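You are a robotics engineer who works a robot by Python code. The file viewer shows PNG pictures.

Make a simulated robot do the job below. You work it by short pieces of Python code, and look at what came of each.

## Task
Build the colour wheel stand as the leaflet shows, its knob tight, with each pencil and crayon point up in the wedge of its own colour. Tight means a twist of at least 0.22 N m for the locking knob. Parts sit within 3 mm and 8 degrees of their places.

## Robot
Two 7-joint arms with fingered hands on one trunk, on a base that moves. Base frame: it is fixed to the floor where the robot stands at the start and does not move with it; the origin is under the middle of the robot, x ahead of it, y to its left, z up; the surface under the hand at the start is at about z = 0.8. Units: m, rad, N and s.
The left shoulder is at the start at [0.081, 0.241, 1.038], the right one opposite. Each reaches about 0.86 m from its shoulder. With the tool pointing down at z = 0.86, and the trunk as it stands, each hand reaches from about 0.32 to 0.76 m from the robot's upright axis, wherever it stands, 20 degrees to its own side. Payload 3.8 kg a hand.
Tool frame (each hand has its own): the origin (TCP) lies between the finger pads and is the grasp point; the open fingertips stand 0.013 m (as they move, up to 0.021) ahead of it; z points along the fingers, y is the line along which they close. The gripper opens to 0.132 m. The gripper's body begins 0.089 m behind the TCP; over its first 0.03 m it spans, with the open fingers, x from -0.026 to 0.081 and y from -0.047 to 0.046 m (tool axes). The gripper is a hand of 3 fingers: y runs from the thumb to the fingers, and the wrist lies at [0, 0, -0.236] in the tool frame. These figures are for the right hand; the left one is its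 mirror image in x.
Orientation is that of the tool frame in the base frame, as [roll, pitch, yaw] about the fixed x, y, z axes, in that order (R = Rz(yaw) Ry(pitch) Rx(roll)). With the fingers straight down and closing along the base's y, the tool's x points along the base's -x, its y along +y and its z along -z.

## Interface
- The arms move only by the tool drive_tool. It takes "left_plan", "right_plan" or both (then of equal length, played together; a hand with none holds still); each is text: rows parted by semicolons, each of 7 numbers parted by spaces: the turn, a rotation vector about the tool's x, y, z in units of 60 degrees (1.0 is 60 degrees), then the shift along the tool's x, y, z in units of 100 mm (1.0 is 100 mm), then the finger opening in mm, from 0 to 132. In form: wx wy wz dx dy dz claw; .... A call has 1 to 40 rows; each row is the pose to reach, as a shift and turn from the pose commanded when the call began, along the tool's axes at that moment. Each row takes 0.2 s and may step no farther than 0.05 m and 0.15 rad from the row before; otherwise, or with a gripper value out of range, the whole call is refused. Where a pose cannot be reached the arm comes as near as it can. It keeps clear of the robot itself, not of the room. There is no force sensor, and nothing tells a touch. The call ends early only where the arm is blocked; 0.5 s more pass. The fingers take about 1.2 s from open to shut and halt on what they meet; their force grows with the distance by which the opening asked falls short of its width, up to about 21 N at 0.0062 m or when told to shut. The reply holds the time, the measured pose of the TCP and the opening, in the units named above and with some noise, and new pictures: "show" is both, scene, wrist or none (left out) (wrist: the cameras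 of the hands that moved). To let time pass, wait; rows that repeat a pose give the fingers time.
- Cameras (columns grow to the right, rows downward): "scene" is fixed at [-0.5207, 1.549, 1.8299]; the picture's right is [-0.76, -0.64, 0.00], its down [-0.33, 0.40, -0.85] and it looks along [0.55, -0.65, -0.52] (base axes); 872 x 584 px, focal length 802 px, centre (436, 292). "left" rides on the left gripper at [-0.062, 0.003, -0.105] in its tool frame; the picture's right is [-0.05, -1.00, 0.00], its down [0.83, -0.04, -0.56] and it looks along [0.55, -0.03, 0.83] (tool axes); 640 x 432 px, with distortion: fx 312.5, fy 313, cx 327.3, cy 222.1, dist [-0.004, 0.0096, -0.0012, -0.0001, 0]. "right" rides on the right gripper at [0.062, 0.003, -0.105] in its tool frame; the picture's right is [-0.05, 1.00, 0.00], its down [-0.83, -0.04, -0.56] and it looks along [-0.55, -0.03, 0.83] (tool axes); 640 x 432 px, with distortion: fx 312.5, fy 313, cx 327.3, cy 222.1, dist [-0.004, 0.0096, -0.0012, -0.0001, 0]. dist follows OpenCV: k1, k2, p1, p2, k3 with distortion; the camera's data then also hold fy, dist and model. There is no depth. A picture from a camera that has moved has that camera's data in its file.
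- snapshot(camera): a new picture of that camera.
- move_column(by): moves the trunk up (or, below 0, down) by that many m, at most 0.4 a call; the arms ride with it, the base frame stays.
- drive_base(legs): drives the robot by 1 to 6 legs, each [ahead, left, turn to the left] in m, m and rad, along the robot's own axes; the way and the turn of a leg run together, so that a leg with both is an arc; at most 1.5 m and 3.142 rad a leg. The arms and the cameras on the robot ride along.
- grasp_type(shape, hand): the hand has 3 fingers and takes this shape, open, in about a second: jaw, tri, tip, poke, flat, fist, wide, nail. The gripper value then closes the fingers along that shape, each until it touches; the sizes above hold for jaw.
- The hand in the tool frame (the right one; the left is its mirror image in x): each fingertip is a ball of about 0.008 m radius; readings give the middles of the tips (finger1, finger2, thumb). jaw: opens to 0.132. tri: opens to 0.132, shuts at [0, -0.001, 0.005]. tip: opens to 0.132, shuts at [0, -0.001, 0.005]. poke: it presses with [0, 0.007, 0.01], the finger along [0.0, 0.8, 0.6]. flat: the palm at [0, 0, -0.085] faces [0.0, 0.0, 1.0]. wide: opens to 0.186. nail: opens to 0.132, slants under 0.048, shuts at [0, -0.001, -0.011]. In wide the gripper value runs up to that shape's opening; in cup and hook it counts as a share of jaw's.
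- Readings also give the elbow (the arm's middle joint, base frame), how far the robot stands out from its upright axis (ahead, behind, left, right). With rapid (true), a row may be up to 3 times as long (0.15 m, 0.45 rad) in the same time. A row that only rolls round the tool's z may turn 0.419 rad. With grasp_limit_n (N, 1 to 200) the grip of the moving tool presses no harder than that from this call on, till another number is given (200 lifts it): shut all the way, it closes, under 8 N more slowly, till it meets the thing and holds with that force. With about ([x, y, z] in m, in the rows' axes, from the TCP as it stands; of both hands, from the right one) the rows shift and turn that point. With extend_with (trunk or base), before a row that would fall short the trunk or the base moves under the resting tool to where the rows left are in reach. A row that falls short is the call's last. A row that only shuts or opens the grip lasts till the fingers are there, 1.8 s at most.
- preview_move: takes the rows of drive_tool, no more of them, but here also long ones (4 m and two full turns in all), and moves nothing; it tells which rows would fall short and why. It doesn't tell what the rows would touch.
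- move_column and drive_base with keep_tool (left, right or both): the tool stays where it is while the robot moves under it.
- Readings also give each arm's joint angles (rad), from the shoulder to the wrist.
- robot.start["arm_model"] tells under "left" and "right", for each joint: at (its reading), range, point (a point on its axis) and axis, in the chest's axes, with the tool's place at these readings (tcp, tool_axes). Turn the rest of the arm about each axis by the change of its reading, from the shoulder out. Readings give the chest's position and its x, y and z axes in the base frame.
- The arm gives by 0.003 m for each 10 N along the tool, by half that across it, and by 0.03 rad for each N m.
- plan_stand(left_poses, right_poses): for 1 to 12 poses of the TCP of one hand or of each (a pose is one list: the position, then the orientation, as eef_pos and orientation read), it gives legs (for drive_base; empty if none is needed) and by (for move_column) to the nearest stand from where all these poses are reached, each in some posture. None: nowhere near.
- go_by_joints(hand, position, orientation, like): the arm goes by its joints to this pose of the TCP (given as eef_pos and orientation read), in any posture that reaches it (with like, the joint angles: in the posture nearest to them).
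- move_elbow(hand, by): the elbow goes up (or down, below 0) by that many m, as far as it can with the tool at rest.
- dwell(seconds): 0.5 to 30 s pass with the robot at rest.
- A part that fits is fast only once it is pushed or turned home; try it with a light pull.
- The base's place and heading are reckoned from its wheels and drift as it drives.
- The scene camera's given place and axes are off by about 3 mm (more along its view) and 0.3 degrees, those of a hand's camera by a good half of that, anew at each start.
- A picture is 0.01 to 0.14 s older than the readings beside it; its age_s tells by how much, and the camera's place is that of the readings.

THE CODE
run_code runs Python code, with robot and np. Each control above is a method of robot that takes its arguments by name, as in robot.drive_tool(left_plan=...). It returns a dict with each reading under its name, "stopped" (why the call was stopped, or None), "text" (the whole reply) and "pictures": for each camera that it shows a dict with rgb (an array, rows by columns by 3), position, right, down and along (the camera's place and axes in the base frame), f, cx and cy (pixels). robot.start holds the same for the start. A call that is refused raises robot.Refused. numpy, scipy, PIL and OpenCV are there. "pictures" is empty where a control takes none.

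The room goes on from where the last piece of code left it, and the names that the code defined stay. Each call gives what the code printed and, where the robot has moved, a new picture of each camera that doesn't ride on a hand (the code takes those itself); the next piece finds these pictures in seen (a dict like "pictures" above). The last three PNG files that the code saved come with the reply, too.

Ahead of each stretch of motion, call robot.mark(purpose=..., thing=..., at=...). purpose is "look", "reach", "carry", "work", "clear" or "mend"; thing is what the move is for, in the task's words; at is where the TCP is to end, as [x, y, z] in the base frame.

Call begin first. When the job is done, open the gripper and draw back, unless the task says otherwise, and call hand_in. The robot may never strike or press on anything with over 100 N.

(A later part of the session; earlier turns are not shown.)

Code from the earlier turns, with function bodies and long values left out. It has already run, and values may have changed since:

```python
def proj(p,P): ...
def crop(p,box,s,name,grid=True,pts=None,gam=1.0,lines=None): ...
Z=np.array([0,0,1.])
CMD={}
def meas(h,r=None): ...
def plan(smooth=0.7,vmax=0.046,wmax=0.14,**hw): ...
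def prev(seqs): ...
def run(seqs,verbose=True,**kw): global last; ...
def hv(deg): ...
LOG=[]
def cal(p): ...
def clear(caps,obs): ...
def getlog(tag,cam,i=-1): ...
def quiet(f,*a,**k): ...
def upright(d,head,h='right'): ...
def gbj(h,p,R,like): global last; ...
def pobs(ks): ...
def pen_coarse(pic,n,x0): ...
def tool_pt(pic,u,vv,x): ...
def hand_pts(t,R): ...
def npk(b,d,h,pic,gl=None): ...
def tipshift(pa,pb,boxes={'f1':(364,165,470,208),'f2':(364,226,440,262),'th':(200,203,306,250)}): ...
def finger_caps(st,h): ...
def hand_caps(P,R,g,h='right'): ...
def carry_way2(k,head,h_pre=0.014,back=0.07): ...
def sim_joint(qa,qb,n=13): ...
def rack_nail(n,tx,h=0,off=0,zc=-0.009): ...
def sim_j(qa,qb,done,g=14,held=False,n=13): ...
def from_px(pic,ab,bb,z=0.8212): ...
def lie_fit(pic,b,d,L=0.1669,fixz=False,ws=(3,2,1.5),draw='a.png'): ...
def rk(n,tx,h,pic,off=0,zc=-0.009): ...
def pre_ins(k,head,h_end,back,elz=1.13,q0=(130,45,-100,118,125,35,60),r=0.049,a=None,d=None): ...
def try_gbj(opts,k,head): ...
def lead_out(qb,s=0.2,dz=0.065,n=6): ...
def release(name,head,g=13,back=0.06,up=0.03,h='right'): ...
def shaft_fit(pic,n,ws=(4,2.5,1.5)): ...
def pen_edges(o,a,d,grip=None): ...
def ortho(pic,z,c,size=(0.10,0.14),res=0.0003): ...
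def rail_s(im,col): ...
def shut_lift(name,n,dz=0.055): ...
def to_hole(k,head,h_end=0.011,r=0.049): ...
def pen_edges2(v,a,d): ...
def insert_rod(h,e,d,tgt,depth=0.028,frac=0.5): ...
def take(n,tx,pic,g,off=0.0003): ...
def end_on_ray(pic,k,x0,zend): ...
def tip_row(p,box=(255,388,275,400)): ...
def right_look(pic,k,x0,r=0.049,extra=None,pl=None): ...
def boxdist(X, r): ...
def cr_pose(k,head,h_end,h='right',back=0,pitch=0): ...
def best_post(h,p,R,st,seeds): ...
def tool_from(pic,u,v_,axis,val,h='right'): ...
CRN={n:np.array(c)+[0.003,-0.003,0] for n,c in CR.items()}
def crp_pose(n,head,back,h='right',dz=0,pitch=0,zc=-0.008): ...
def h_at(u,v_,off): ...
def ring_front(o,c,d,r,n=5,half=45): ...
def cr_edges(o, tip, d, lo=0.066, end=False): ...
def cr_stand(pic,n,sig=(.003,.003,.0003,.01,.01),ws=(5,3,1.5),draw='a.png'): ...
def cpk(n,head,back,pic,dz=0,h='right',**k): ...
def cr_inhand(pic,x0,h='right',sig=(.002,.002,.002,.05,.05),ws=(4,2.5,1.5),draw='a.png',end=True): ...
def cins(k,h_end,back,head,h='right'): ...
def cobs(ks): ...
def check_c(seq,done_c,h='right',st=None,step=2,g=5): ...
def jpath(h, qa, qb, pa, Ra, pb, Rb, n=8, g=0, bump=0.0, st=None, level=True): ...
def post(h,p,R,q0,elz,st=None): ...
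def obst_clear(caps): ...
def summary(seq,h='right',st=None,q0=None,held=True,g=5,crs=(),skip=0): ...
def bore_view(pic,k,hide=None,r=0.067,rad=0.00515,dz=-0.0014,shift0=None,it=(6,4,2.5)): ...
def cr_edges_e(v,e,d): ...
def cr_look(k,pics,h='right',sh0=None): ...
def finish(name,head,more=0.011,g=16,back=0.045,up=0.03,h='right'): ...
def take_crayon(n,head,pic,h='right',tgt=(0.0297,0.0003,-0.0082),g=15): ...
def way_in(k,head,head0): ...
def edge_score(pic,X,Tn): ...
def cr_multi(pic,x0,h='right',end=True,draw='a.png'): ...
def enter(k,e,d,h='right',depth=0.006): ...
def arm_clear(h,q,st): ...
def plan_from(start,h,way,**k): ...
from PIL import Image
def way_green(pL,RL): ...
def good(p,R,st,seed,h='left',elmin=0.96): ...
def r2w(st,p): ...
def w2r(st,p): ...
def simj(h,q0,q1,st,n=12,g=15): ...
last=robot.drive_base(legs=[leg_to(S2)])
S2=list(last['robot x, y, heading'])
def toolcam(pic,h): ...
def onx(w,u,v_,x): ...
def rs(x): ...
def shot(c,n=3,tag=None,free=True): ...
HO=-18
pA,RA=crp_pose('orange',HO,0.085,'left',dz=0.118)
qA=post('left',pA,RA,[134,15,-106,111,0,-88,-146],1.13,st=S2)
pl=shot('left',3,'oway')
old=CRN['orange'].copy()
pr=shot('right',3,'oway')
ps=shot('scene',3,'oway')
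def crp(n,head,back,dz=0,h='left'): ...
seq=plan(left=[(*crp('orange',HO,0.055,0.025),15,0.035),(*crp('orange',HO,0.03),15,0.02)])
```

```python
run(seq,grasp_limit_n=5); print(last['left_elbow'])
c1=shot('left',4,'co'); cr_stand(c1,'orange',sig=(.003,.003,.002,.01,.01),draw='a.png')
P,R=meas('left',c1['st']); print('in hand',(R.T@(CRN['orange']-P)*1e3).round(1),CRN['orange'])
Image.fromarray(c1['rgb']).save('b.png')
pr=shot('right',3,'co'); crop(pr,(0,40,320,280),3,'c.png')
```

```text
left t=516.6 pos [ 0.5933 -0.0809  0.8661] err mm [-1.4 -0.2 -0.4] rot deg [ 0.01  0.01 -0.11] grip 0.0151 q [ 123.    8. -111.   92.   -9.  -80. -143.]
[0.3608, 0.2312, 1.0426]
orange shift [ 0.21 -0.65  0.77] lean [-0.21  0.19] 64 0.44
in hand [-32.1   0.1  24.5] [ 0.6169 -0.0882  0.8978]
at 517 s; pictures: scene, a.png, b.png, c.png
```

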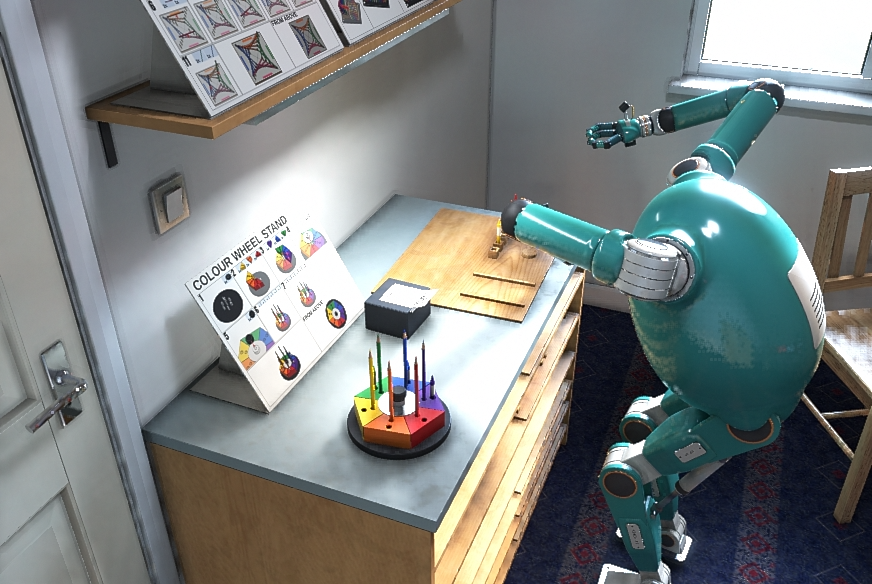

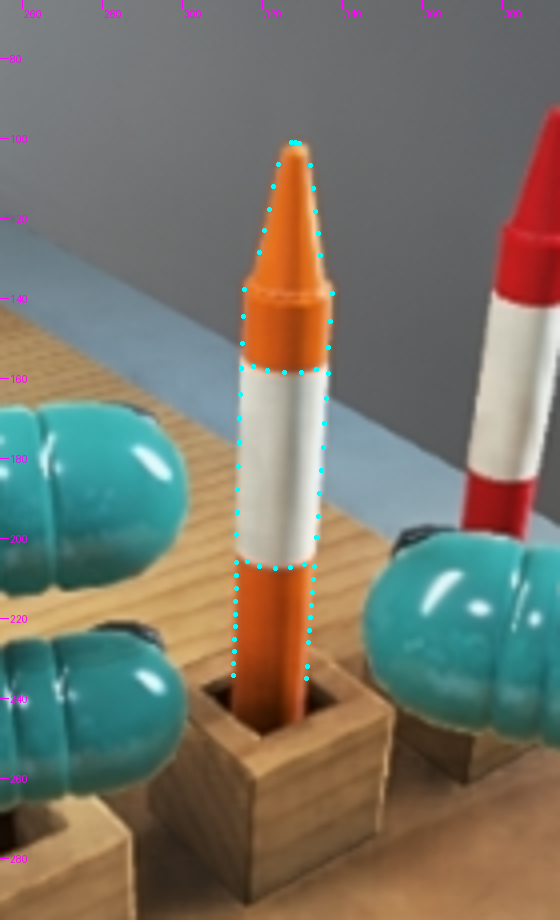

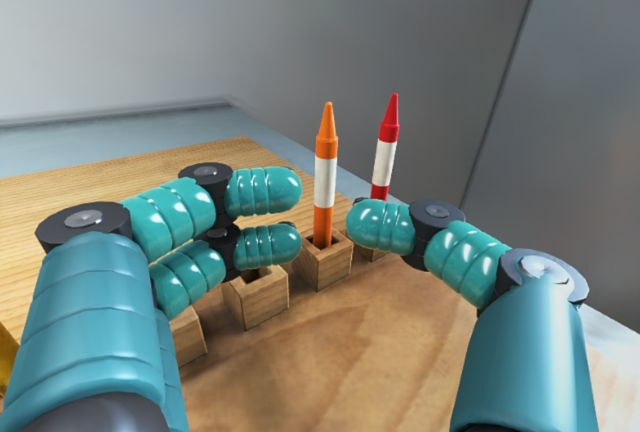

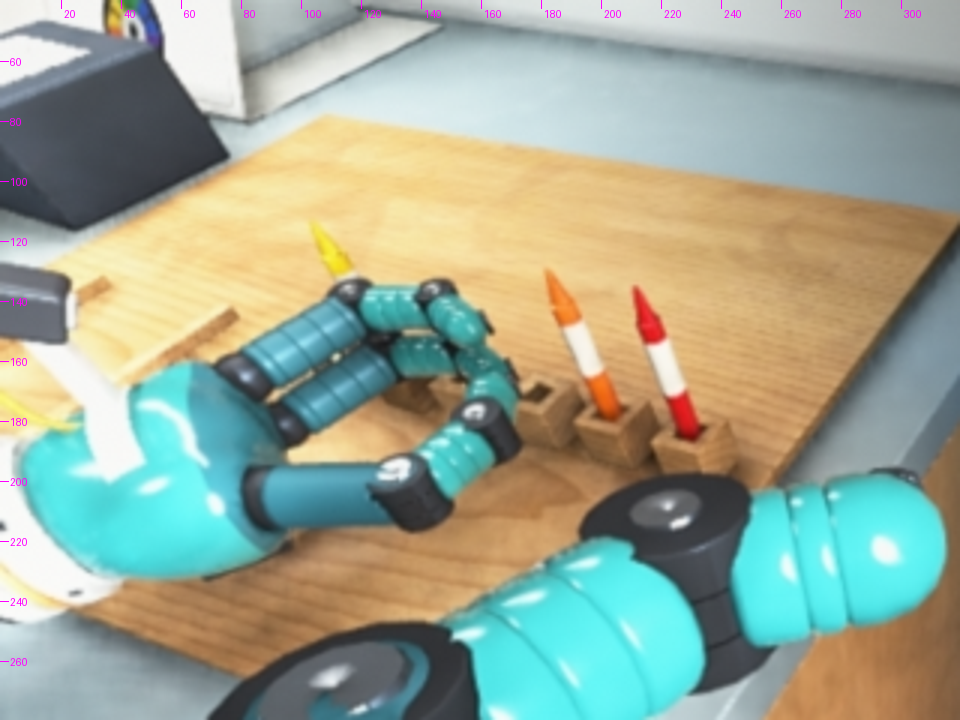

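```python
i0=[i for i,p in enumerate(LOG) if p['tag']=='cpurple'][0]
for p in LOG[i0:]:
    if p['cam']=='right' and p['st']['right_grip_width']<0.012:
        a,d,x=quiet(cr_multi,p,[0.03,0,-0.007,0,0],'right',end=False,draw=None)
        print(p['tag'],round(p['st']['clock'],1),'grip',p['st']['right_grip_width'],(x[:3]*1e3).round(1),np.degrees(x[3:]).round(1))
```

```text
Traceback (most recent call last):
  File "code327", line 1, in <module>
    i0=[i for i,p in enumerate(LOG) if p['tag']=='cpurple'][0]
       ~~~~~~~~~~~~~~~~~~~~~~~~~~~~~~~~~~~~~~~~~~~~~~~~~~~~^^^
IndexError: list index out of range
at 517 s; pictures: none, as the robot has not moved
```

```python
for p in LOG:
    if p['cam']=='right' and p['st']['clock']>425 and p['st']['right_grip_width']<0.012 and p['st']['right_shape']=='nail':
        try:
            a,d,x=quiet(cr_multi,p,[0.03,0,-0.007,0,0],'right',False,None)
            print(p['tag'],round(p['st']['clock'],1),'grip',p['st']['right_grip_width'],(x[:3]*1e3).round(1),np.degrees(x[3:]).round(1))
        except Exception as ex: print(p['tag'],ex)
```

```text
blue 435.3 grip 0.0017 [13.5 -0.3 17.9] [-0.2 -5.1]
b5 440.8 grip 0.0005 [22.6  0.3  2.8] [ 0.8 13.7]
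b6 441.7 grip 0.0005 [ 32.3   1.  -13.3] [0.8 8.6]
b7 442.1 grip 0.0005 [28.2  0.7 -7.7] [0.6 4.4]
b8 443.6 grip 0.0001 [23.8 -0.6 14.1] [0.8 2.7]
cp3 453.0 grip 0.0047 [29.4 -0.4 -7.6] [-2.1  1.6]
cp4 457.7 grip 0.004 [29.4 -0.5 -5.8] [-1.3  2.3]
cp5 459.1 grip 0.0027 [29.5 -0.7 -6.7] [-1.3  3.8]
cblue 469.6 grip 0.0059 [28.5 -0.4 -9.6] [-0.5  0.1]
cb4 474.4 grip 0.0044 [28.3 -0.6 -8.6] [-0.8  0. ]
in 475.8 grip 0.0028 [27.7 -0.7 -4.7] [-0.2  5.1]
cgreen 490.1 grip 0.0055 [30.3 -0.3 -8.7] [0.8 0.8]
gway 494.4 grip 0.0056 [30.3 -0.3 -8.7] [ 1.9 -1.3]
gway2 494.4 grip 0.0056 [30.3 -0.3 -8.7] [ 1.9 -1.3]
gway3 495.7 grip 0.0056 [30.4 -0.4 -8.8] [ 1.9 -1. ]
ghover 497.2 grip 0.0056 [30.2 -0.4 -8.5] [ 1.8 -1.4]
in 498.7 grip 0.0032 [32.5 -0.6 -6.9] [ 2.2 11.5]
at 517 s; pictures: none, as the robot has not moved
```

```python
ca,cd,cx=take_crayon('orange',HO,c1,h='left',tgt=(0.031,-0.0001,-0.006))
pc=getlog('corange','left'); ca,cd,cx=cr_multi(pc,cx,'left'); print(last['left_grip_width'])
Image.fromarray(pc['rgb']).save('b.png')
```

```text
now in hand [-32.1   0.1  24.5]
left t=520.3 pos [ 0.6142 -0.0878  0.91  ] err mm [ 1.8 -1.6  0.4] rot deg [-0.14 -0.08 -0.22] grip 0.0028 q [ 127.   10. -108.   91.   -5.  -76. -145.]
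[[-0.0123  0.0086 -0.0106]
 [ 0.0115  0.009  -0.0119]
 [-0.0003 -0.0122 -0.0123]]
crayon in hand: tip 30.0 y -0.65 z -3.47 yaw 0.68 pitch -4.94 end [59.8 -1.4 -8.6] 53 0.31
crayon in hand: tip 29.9 y -0.66 z -3.32 yaw 0.66 pitch -5.05 end [59.8 -1.4 -8.6] 52 0.23
0.0028
at 520 s; pictures: scene, a.png, b.png
```

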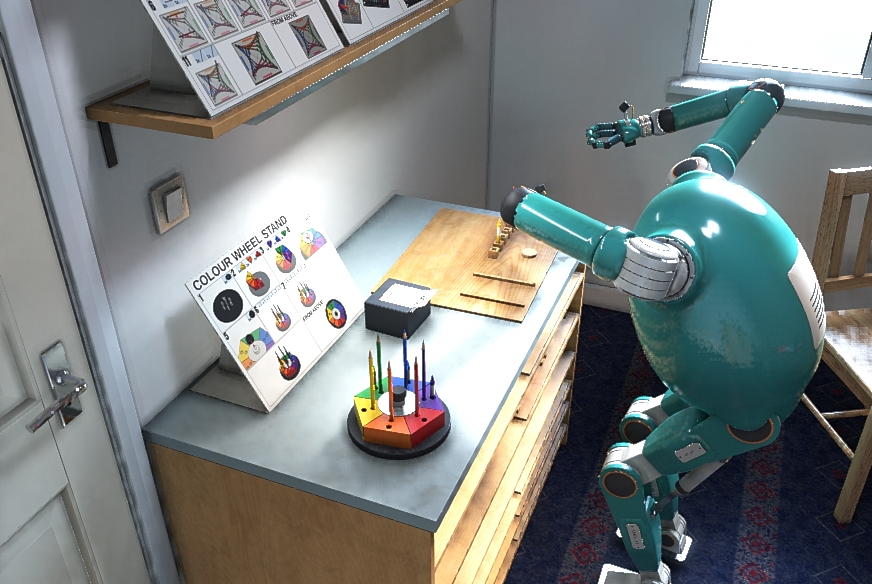

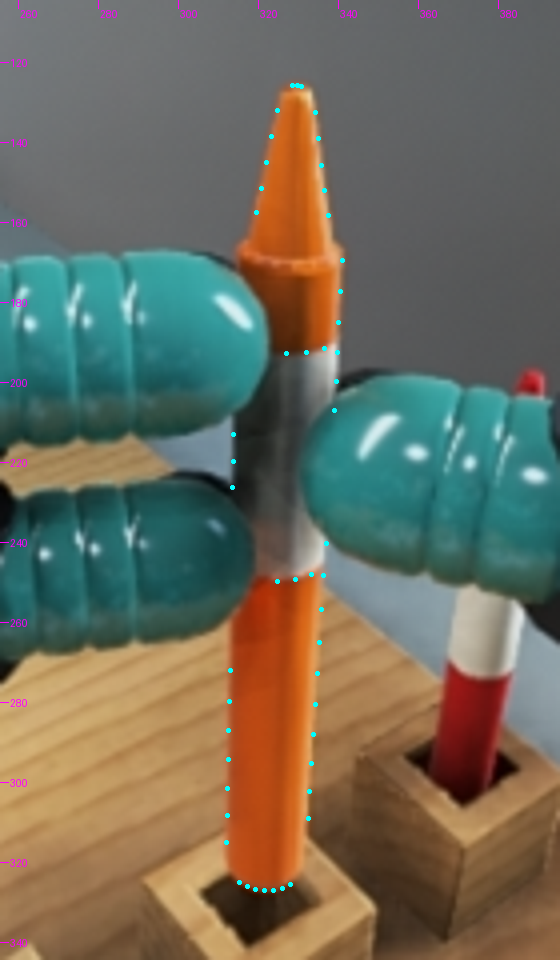

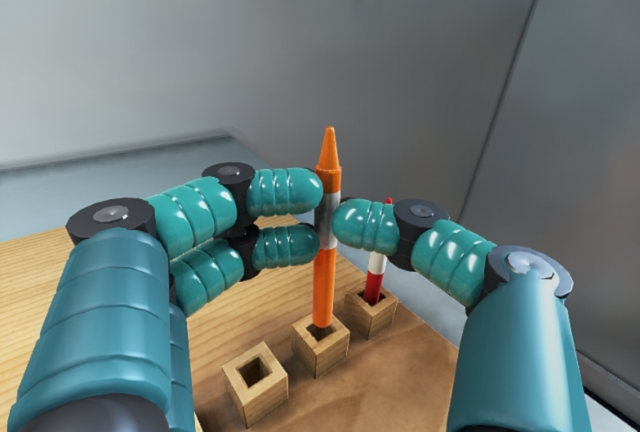

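```python
pr=shot('right',4,'co2'); v=cal(pr); P,R=meas('left',pc['st'])
pts=np.array([P+R@(ca+cd*s) for s in (0,0.0432,0.0677,0.09)]+[P+R@np.array(t) for t in last['left_fingertips']])
c=proj(v,P)[0].round().astype(int); crop(pr,(c[0]-60,c[1]-55,c[0]+60,c[1]+65),8,'a.png',pts=proj(v,pts))
crop(pc,(270,150,390,280),8,'b.png')
g=[p for p in LOG if p['tag']=='cp5' and p['cam']=='right'][0]; crop(g,(270,150,390,280),8,'c.png')
```

```text
at 520 s; pictures: a.png, b.png, c.png
```

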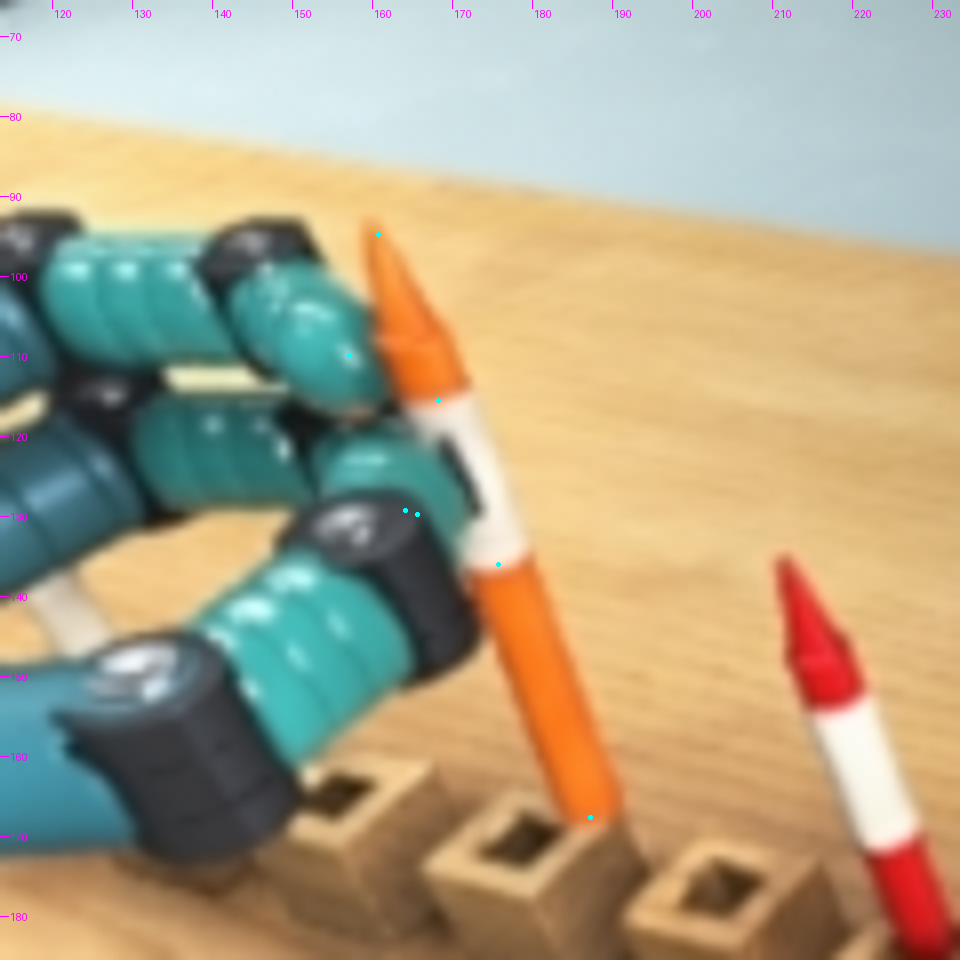

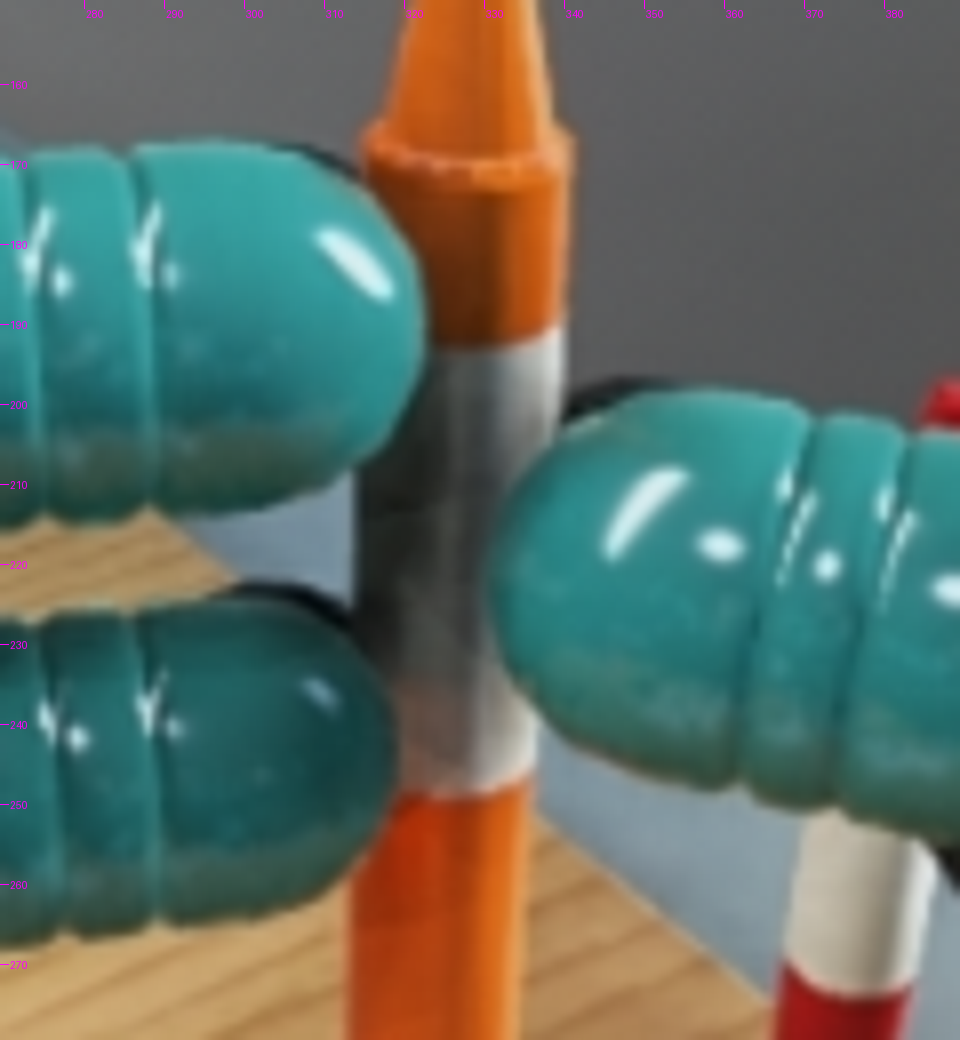

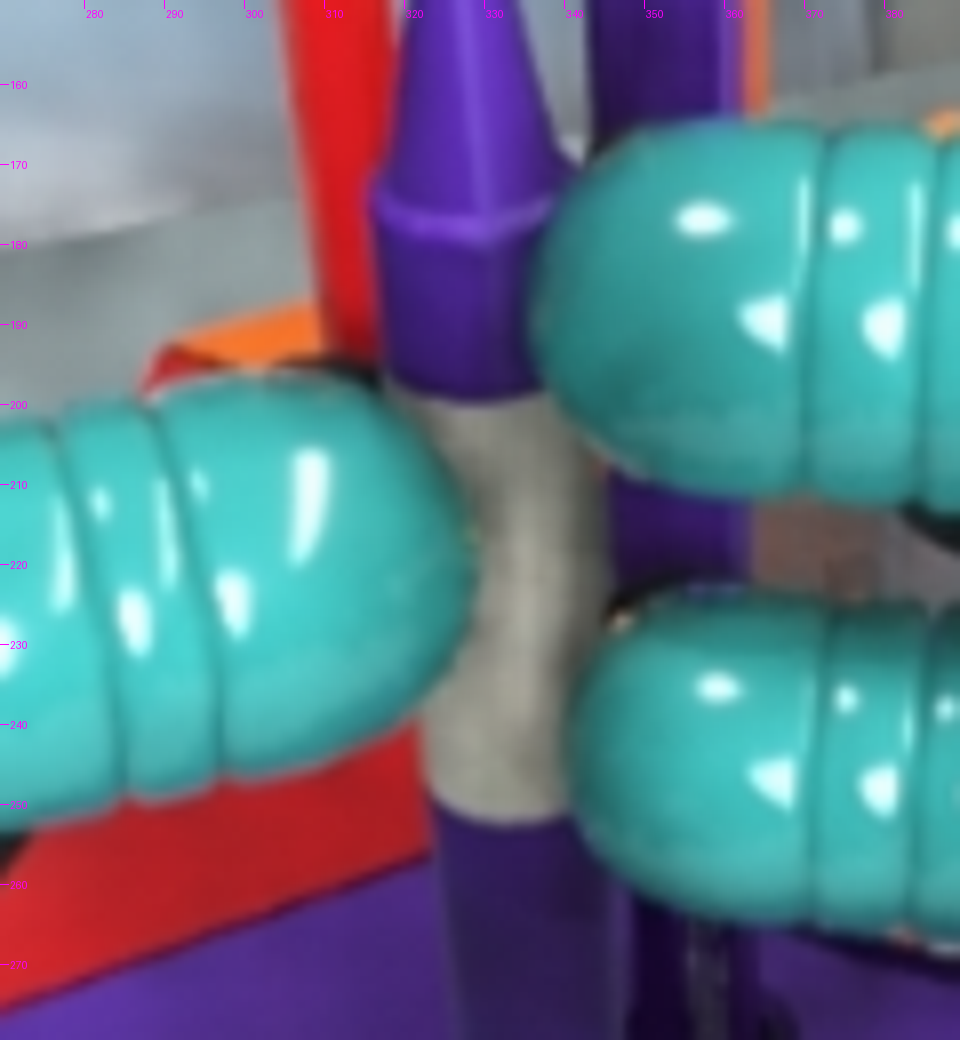

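```python
BASE=np.array([0.2960,0.6985,0.8175,np.radians(-3.1)])
HI=-20
pL,RL,_=CMD['left']
def cinsL(k,h_end,back,head): return cins(k,h_end,back,head,'left')
def way_L(k,head,head0):
    return [(pL-hv(head0)*0.03+Z*0.05,RL,0,0.03),(np.array([0.54,0.15,1.02]),upright(cd,8,'left'),0),(np.array([0.42,0.44,1.075]),upright(cd,20,'left'),0),(np.array([0.27,0.68,1.095]),upright(cd,head+12,'left'),0),(*cinsL(k,0.165,0.045,head),0,0.035),(*cinsL(k,0.06,0.035,head),0,0.035)]
seq=plan(left=way_L(2,HI,HO),vmax=0.042)
out=summary(seq,'left',st=S2,crs=('yellow','red'))
for i,(s,o) in enumerate(zip(seq['left'],out)):
    caps=hand_caps(s[0],s[1],5,'left')+[(s[0]+s[1]@ca,s[0]+s[1]@(ca+cd*0.09),0.005)]; w=s[0]-s[1][:,2]*0.236
    if i%2==0 or i>len(out)-3: print(i,s[0].round(3),np.degrees(o[0]).round(0),'el',o[3].round(2),'m %.2f'%o[1],'pencils %.3f'%clear(caps+[(o[3],w,0.045)],pobs(range(6)))[0],'wrist',w2r(S2,w).round(2))
r=prev(seq)
```

```text
rows 31 min|q6| 27 margin 0.00 err 0.1071 min elbow 1.09 end [  45.  110.  -91.   56. -110. -104.  -37.] box 0.091 crayons 0.027
0 [ 0.609 -0.085  0.915] [ 131.    9. -110.   92.   -2.  -76. -142.] el [0.36 0.23 1.09] m 0.50 pencils 0.387 wrist [ 0.35 -0.13  0.92]
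2 [ 0.587 -0.07   0.953] [ 138.   13. -110.  101.    3.  -81. -141.] el [0.35 0.24 1.13] m 0.54 pencils 0.391 wrist [ 0.33 -0.12  0.95]
4 [ 0.57  -0.005  0.979] [ 141.   19. -111.  112.    7.  -91. -140.] el [0.35 0.27 1.16] m 0.42 pencils 0.372 wrist [ 0.32 -0.08  0.97]
6 [0.555 0.073 1.   ] [ 143.   26. -113.  122.   11. -101. -138.] el [0.34 0.3  1.18] m 0.25 pencils 0.351 wrist [ 0.31 -0.03  0.99]
8 [0.537 0.151 1.019] [ 147.   33. -118.  130.   15. -107. -134.] el [0.32 0.33 1.21] m 0.13 pencils 0.338 wrist [0.31 0.02 1.  ]
10 [0.509 0.226 1.034] [ 147.   46. -120.  141.   10. -111. -137.] el [0.3  0.4  1.21] m 0.05 pencils 0.285 wrist [0.3  0.08 1.01]
12 [0.478 0.301 1.049] [ 156.   54. -134.  144.    8. -108. -131.] el [0.25 0.43 1.25] m 0.00 pencils 0.287 wrist [0.29 0.15 1.03]
14 [0.447 0.375 1.063] [ 155.   77. -138.  144.   -6.  -97. -143.] el [0.17 0.53 1.22] m 0.00 pencils 0.222 wrist [0.27 0.21 1.04]
16 [0.413 0.449 1.075] [ 158.  117. -139.  144.  -16.  -64. -164.] el [-0.01  0.59  1.11] m 0.00 pencils 0.171 wrist [0.26 0.29 1.05]
18 [0.371 0.519 1.082] [ 127.  142. -108.  144.  -28.  -27. -150.] el [-0.15  0.54  1.1 ] m 0.00 pencils 0.102 wrist [0.24 0.4  1.06]
20 [0.327 0.588 1.087] [ 79. 147. -85. 133. -89. -44. -76.] el [-0.12  0.49  1.23] m 0.00 pencils 0.063 wrist [0.22 0.51 1.07]
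22 [0.285 0.657 1.093] [  72.  146.  -91.  111. -112.  -63.  -49.] el [-0.11  0.49  1.24] m 0.00 pencils 0.029 wrist [0.2  0.62 1.07]
24 [0.251 0.721 1.088] [  79.  136.  -99.   86. -126.  -78.  -33.] el [-0.1   0.53  1.2 ] m 0.13 pencils 0.028 wrist [0.2  0.72 1.07]
26 [0.23  0.768 1.065] [  73.  122. -105.   61. -120.  -97.  -28.] el [-0.04  0.57  1.16] m 0.31 pencils 0.044 wrist [0.2  0.79 1.04]
28 [0.233 0.771 1.005] [  59.  114. -103.   57. -112. -103.  -34.] el [-0.01  0.59  1.13] m 0.21 pencils 0.041 wrist [0.21 0.8  0.98]
29 [0.235 0.77  0.982] [  51.  111.  -97.   56. -110. -104.  -37.] el [-0.01  0.59  1.11] m 0.20 pencils 0.039 wrist [0.21 0.79 0.96]
30 [0.236 0.77  0.974] [  45.  110.  -91.   56. -110. -104.  -37.] el [-0.01  0.6   1.11] m 0.20 pencils 0.039 wrist [0.21 0.79 0.95]
rows 31 | left hand would fall short: row 12, 13, 14, 15, 16, 17, 18, 19, 20, 21, 22, 23, 24, 25, 26, 27, 28, 29, 30, 31 (row 12: joint 1, 3, 4 at its end (1 is at the shoulder); short by 0.011 m and 0.0 rad; another posture of the arm reaches the last pose; with extend_with the robot looks for a place from which the rows are in reach)
left fingertips at the last pose, as now bent (base frame): [[0.228, 0.782, 0.985], [0.23, 0.782, 0.961], [0.221, 0.763, 0.973]]
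at 520 s; pictures: scene
```

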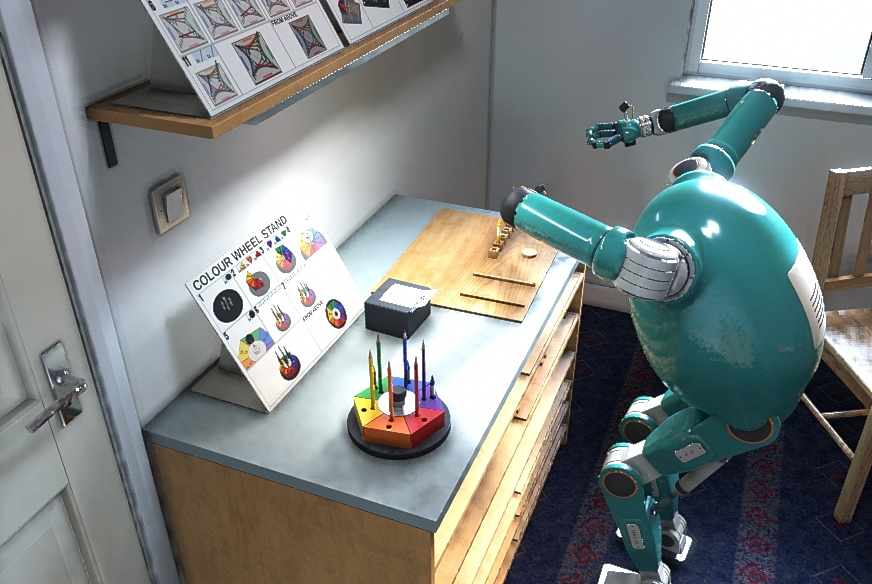

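```python
def show_L(seq,st,done,step=2,held=True,g=5):
    out=summary(seq,'left',st=st,held=held,g=g,crs=[n for n in REM])
    for i,(s,o) in enumerate(zip(seq['left'],out)):
        caps=hand_caps(s[0],s[1],g,'left')+([(s[0]+s[1]@ca,s[0]+s[1]@(ca+cd*0.09),0.005)] if held else []); w=s[0]-s[1][:,2]*0.236
        if i%step==0 or i>len(out)-3: print(i,s[0].round(3),np.degrees(o[0]).round(0),'el',o[3].round(2),'m %.2f'%o[1],'pencils %.3f'%clear(caps+[(o[3],w,0.045)],pobs(range(6))+cobs(done))[0],'leaf %.3f'%boxdist(np.array([s[0]]),np.array([0.03]))[1])
    return out
REM=['yellow','red']
def way_L(k,head,head0):
    U_=lambda hd: upright(cd,hd,'left')
    return [(pL-hv(head0)*0.015+Z*0.05,RL,0,0.03),(np.array([0.635,0.14,1.0]),U_(-12),0),(np.array([0.61,0.39,1.04]),U_(-2),0),(np.array([0.50,0.60,1.085]),U_(3),0),(np.array([0.35,0.73,1.095]),U_(-4),0),(*cinsL(k,0.175,0.045,head+4),0,0.035),(*cinsL(k,0.06,0.035,head),0,0.035)]
seq=plan(left=way_L(2,HI,HO),vmax=0.044)
out=show_L(seq,S2,[0,4,5]); r=prev(seq)
```

```text
rows 33 min|q6| 25 margin 0.20 err 0.0000 min elbow 1.09 end [  44.  110.  -91.   56. -110. -104.  -37.] box 0.079 crayons 0.031
0 [ 0.611 -0.086  0.916] [ 131.    9. -110.   92.   -2.  -76. -142.] el [0.36 0.23 1.09] m 0.50 pencils 0.387 leaf 9.000
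2 [ 0.602 -0.07   0.955] [ 137.   13. -110.   99.    2.  -77. -141.] el [0.35 0.24 1.13] m 0.54 pencils 0.386 leaf 9.000
4 [0.612 0.003 0.975] [ 137.   25. -112.  107.   -3.  -78. -141.] el [0.35 0.3  1.14] m 0.54 pencils 0.332 leaf 9.000
6 [0.626 0.086 0.99 ] [ 134.   38. -112.  113.  -10.  -75. -142.] el [0.34 0.38 1.14] m 0.51 pencils 0.263 leaf 9.000
8 [0.631 0.169 1.005] [ 130.   52. -111.  117.  -16.  -70. -144.] el [0.3  0.45 1.14] m 0.47 pencils 0.202 leaf 9.000
10 [0.624 0.254 1.018] [ 128.   65. -109.  121.  -19.  -64. -146.] el [0.25 0.51 1.14] m 0.40 pencils 0.156 leaf 9.000
12 [0.615 0.338 1.032] [ 124.   78. -105.  122.  -22.  -56. -147.] el [0.19 0.55 1.13] m 0.38 pencils 0.134 leaf 9.000
14 [0.594 0.418 1.046] [ 118.   91.  -98.  122.  -25.  -46. -146.] el [0.13 0.58 1.12] m 0.38 pencils 0.122 leaf 0.136
16 [0.556 0.493 1.062] [ 103.  104.  -83.  122.  -30.  -35. -141.] el [0.05 0.59 1.12] m 0.38 pencils 0.105 leaf 0.156
18 [0.517 0.567 1.078] [  91.  115.  -74.  118.  -47.  -27. -120.] el [-0.    0.59  1.14] m 0.43 pencils 0.067 leaf 0.178
20 [0.464 0.631 1.087] [ 88. 124. -78. 112. -83. -27. -81.] el [-0.05  0.57  1.17] m 0.40 pencils 0.038 leaf 0.210
22 [0.401 0.686 1.092] [  77.  131.  -79.  103. -107.  -42.  -52.] el [-0.07  0.55  1.19] m 0.28 pencils 0.042 leaf 0.250
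24 [0.337 0.732 1.094] [  64.  133.  -81.   90. -112.  -63.  -40.] el [-0.06  0.54  1.21] m 0.25 pencils 0.031 leaf 0.292
26 [0.273 0.755 1.091] [  56.  130.  -87.   77. -113.  -84.  -33.] el [-0.04  0.55  1.21] m 0.27 pencils 0.028 leaf 0.338
28 [0.231 0.769 1.069] [  60.  124.  -97.   65. -114.  -97.  -30.] el [-0.04  0.57  1.17] m 0.32 pencils 0.045 leaf 0.359
30 [0.233 0.77  1.005] [  57.  115. -101.   59. -111. -102.  -35.] el [-0.02  0.59  1.13] m 0.23 pencils 0.041 leaf 0.325
31 [0.235 0.77  0.982] [  51.  111.  -97.   57. -110. -103.  -37.] el [-0.01  0.59  1.11] m 0.20 pencils 0.039 leaf 0.312
32 [0.236 0.77  0.974] [  44.  110.  -91.   56. -110. -104.  -37.] el [-0.01  0.6   1.11] m 0.20 pencils 0.039 leaf 0.307
rows 33 | every row is in reach
left fingertips at the last pose, as now bent (base frame): [[0.228, 0.782, 0.985], [0.23, 0.782, 0.961], [0.221, 0.763, 0.973]]
at 520 s; pictures: scene
```

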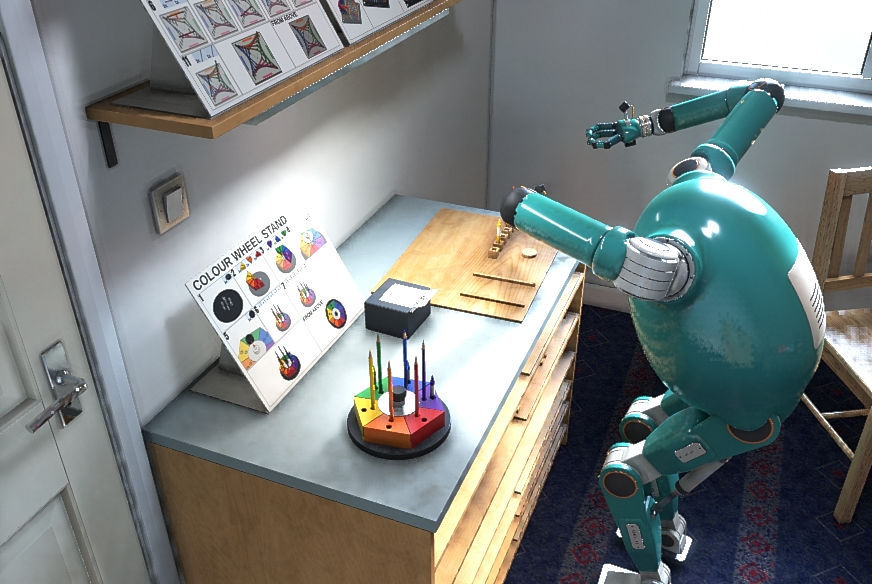

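```python
def way_L(k,head,head0):
    U_=lambda hd: upright(cd,hd,'left')
    return [(pL-hv(head0)*0.015+Z*0.055,RL,0,0.03),(np.array([0.635,0.14,1.01]),U_(-12),0),(np.array([0.61,0.39,1.06]),U_(-2),0),(np.array([0.50,0.60,1.10]),U_(3),0,0.04),(np.array([0.35,0.73,1.108]),U_(-4),0,0.04),(*cinsL(k,0.185,0.045,head+4),0,0.035),(*cinsL(k,0.055,0.032,head),0,0.035)]
seq=plan(left=way_L(2,HI,HO),vmax=0.044)
out=summary(seq,'left',st=S2,crs=REM); r=prev(seq)
if 'every row' in r['text']:
    robot.mark(purpose='carry',thing='orange crayon',at=[float(x) for x in cinsL(2,-0.012,0,HI)[0]])
    run(seq,grasp_limit_n=5); print(last['left_elbow'])
    pw=shot('left',4,'oway2'); Image.fromarray(pw['rgb']).save('b.png'); ca,cd,cx=cr_multi(pw,cx,'left')
```

```text
rows 35 min|q6| 22 margin 0.21 err 0.0000 min elbow 1.09 end [  43.  110.  -89.   56. -110. -103.  -38.] box 0.095 crayons 0.033
rows 35 | every row is in reach
left fingertips at the last pose, as now bent (base frame): [[0.231, 0.781, 0.98], [0.233, 0.781, 0.956], [0.224, 0.762, 0.968]]
left t=528.5 pos [0.2376 0.7687 0.9701] err mm [-1.3  0.   0.7] rot deg [ 0.15 -0.03  0.21] grip 0.0003 q [  93.  109. -140.   54. -111. -105.  -38.]
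[-0.0017, 0.594, 1.1046]
crayon in hand: tip 28.2 y -1.36 z -0.01 yaw 0.21 pitch -14.19 end [ 59.9  -1.6 -15.2] 39 0.74
at 528 s; pictures: scene, b.png, a.png
```

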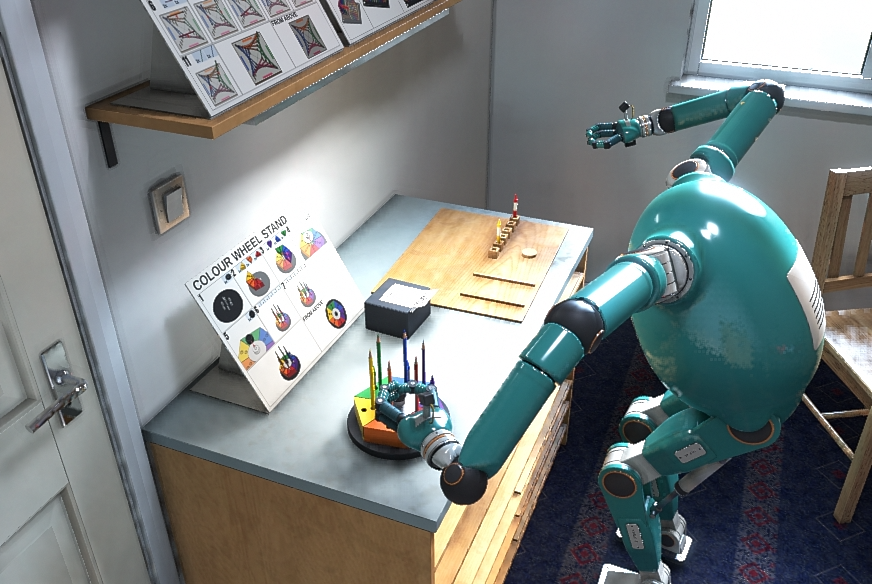

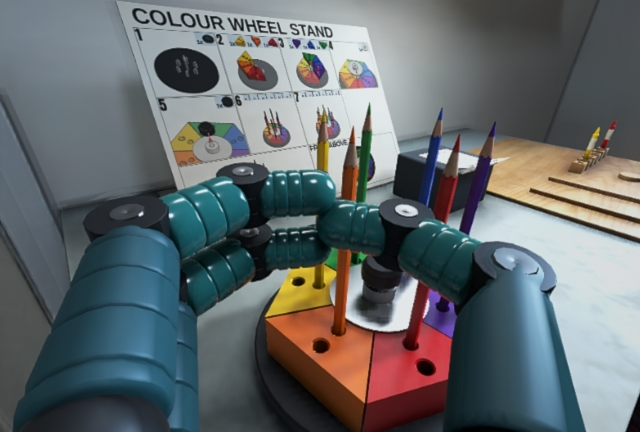

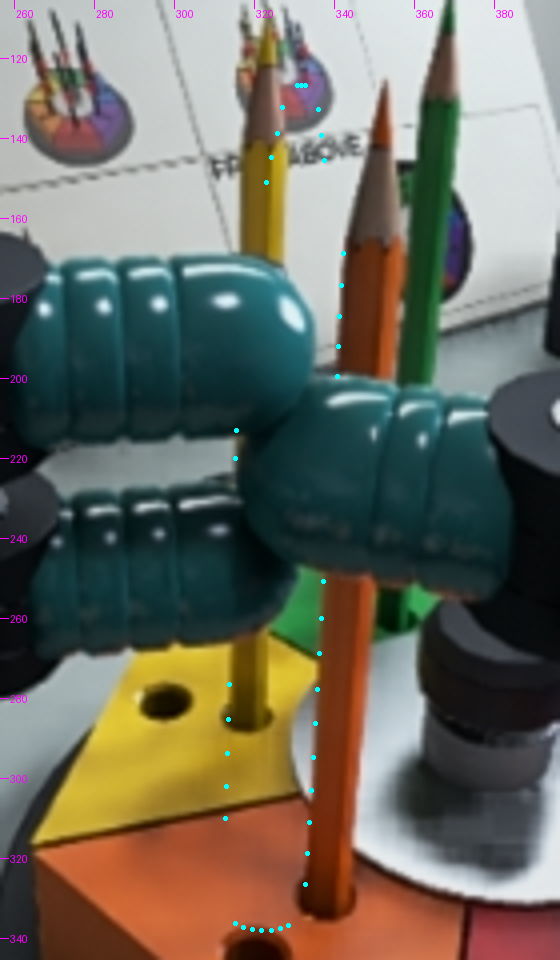

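```python
ps=shot('scene',5,'lost'); pr=shot('right',4,'lost')
crop(ps,(140,180,620,540),2,'a.png'); Image.fromarray(pr['rgb']).save('b.png'); crop(pw,(380,100,640,280),4,'c.png')
```

```text
at 528 s; pictures: a.png, b.png, c.png
```

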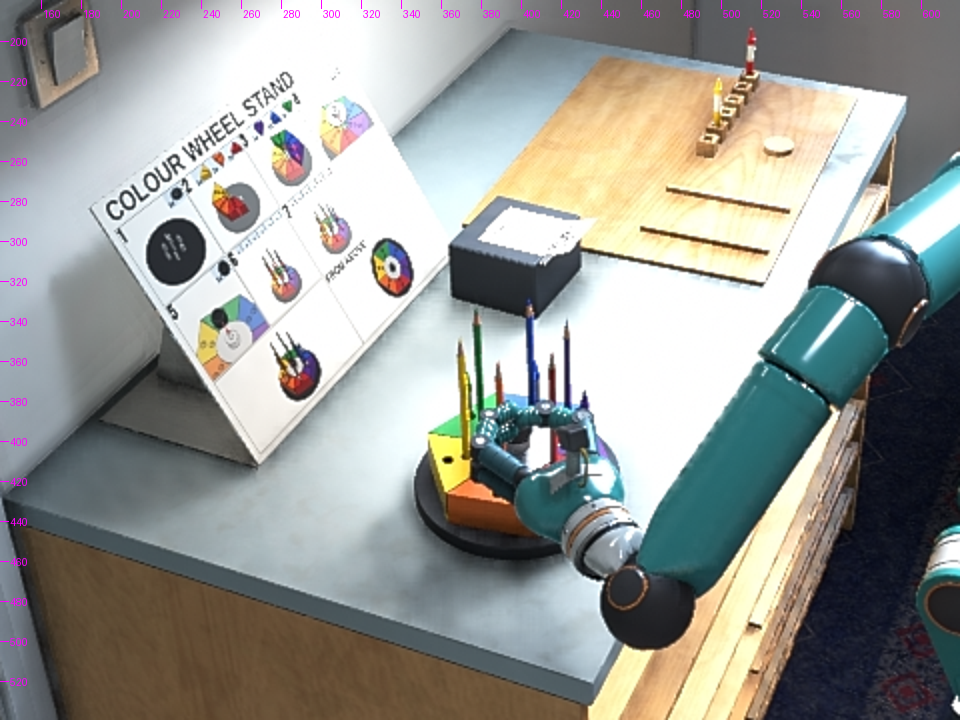

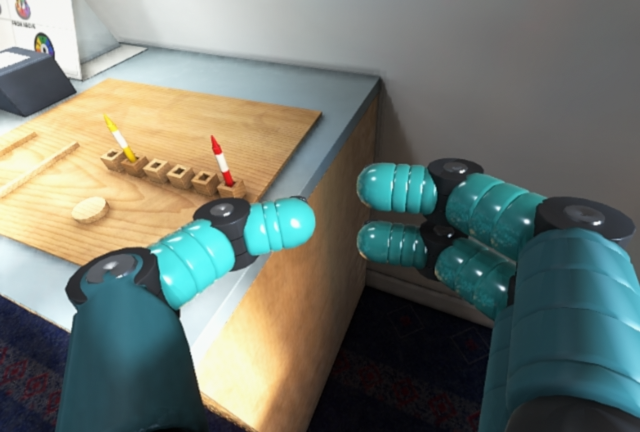

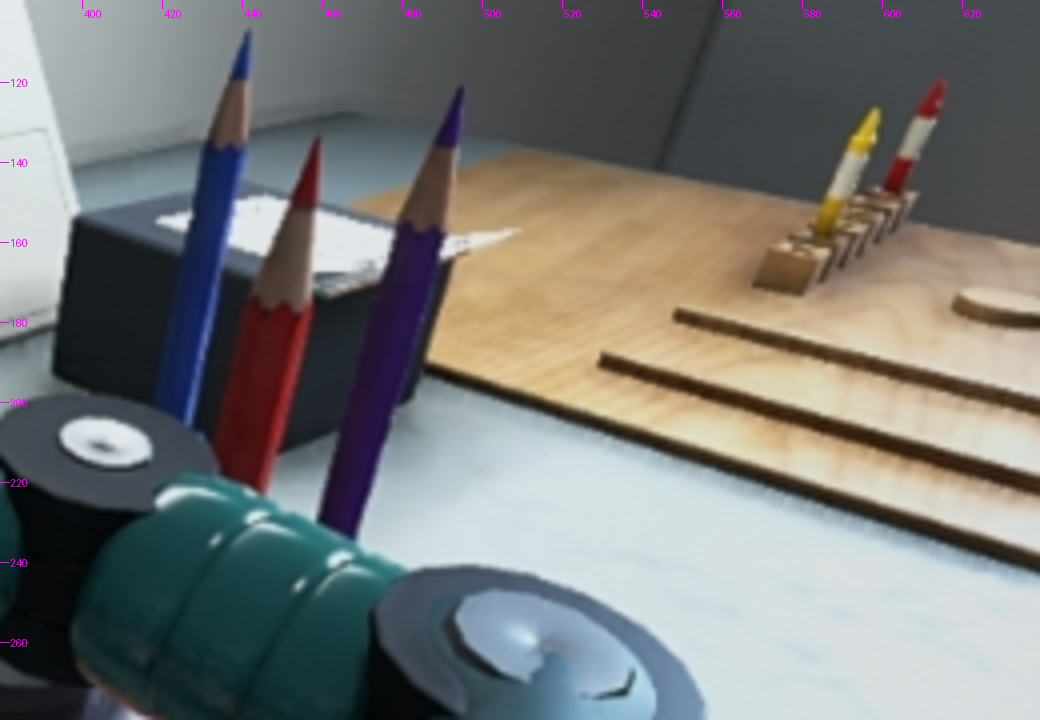

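```python
p0_=getlog('oway','scene'); D=np.abs(ps['rgb'].astype(int)-p0_['rgb'].astype(int)).max(2)
Image.fromarray(np.clip(D*4,0,255).astype(np.uint8)).resize((1308,876)).save('a.png')
im=(255*(ps['rgb']/255.)**0.55).astype(np.uint8); Image.fromarray(im[240:584,420:872]).resize((452*3,344*3),Image.BICUBIC).save('b.png')
im=(255*(pw['rgb']/255.)**0.7).astype(np.uint8); Image.fromarray(im).resize((1280,864),Image.BICUBIC).save('c.png')
```

```text
at 528 s; pictures: a.png, b.png, c.png
```

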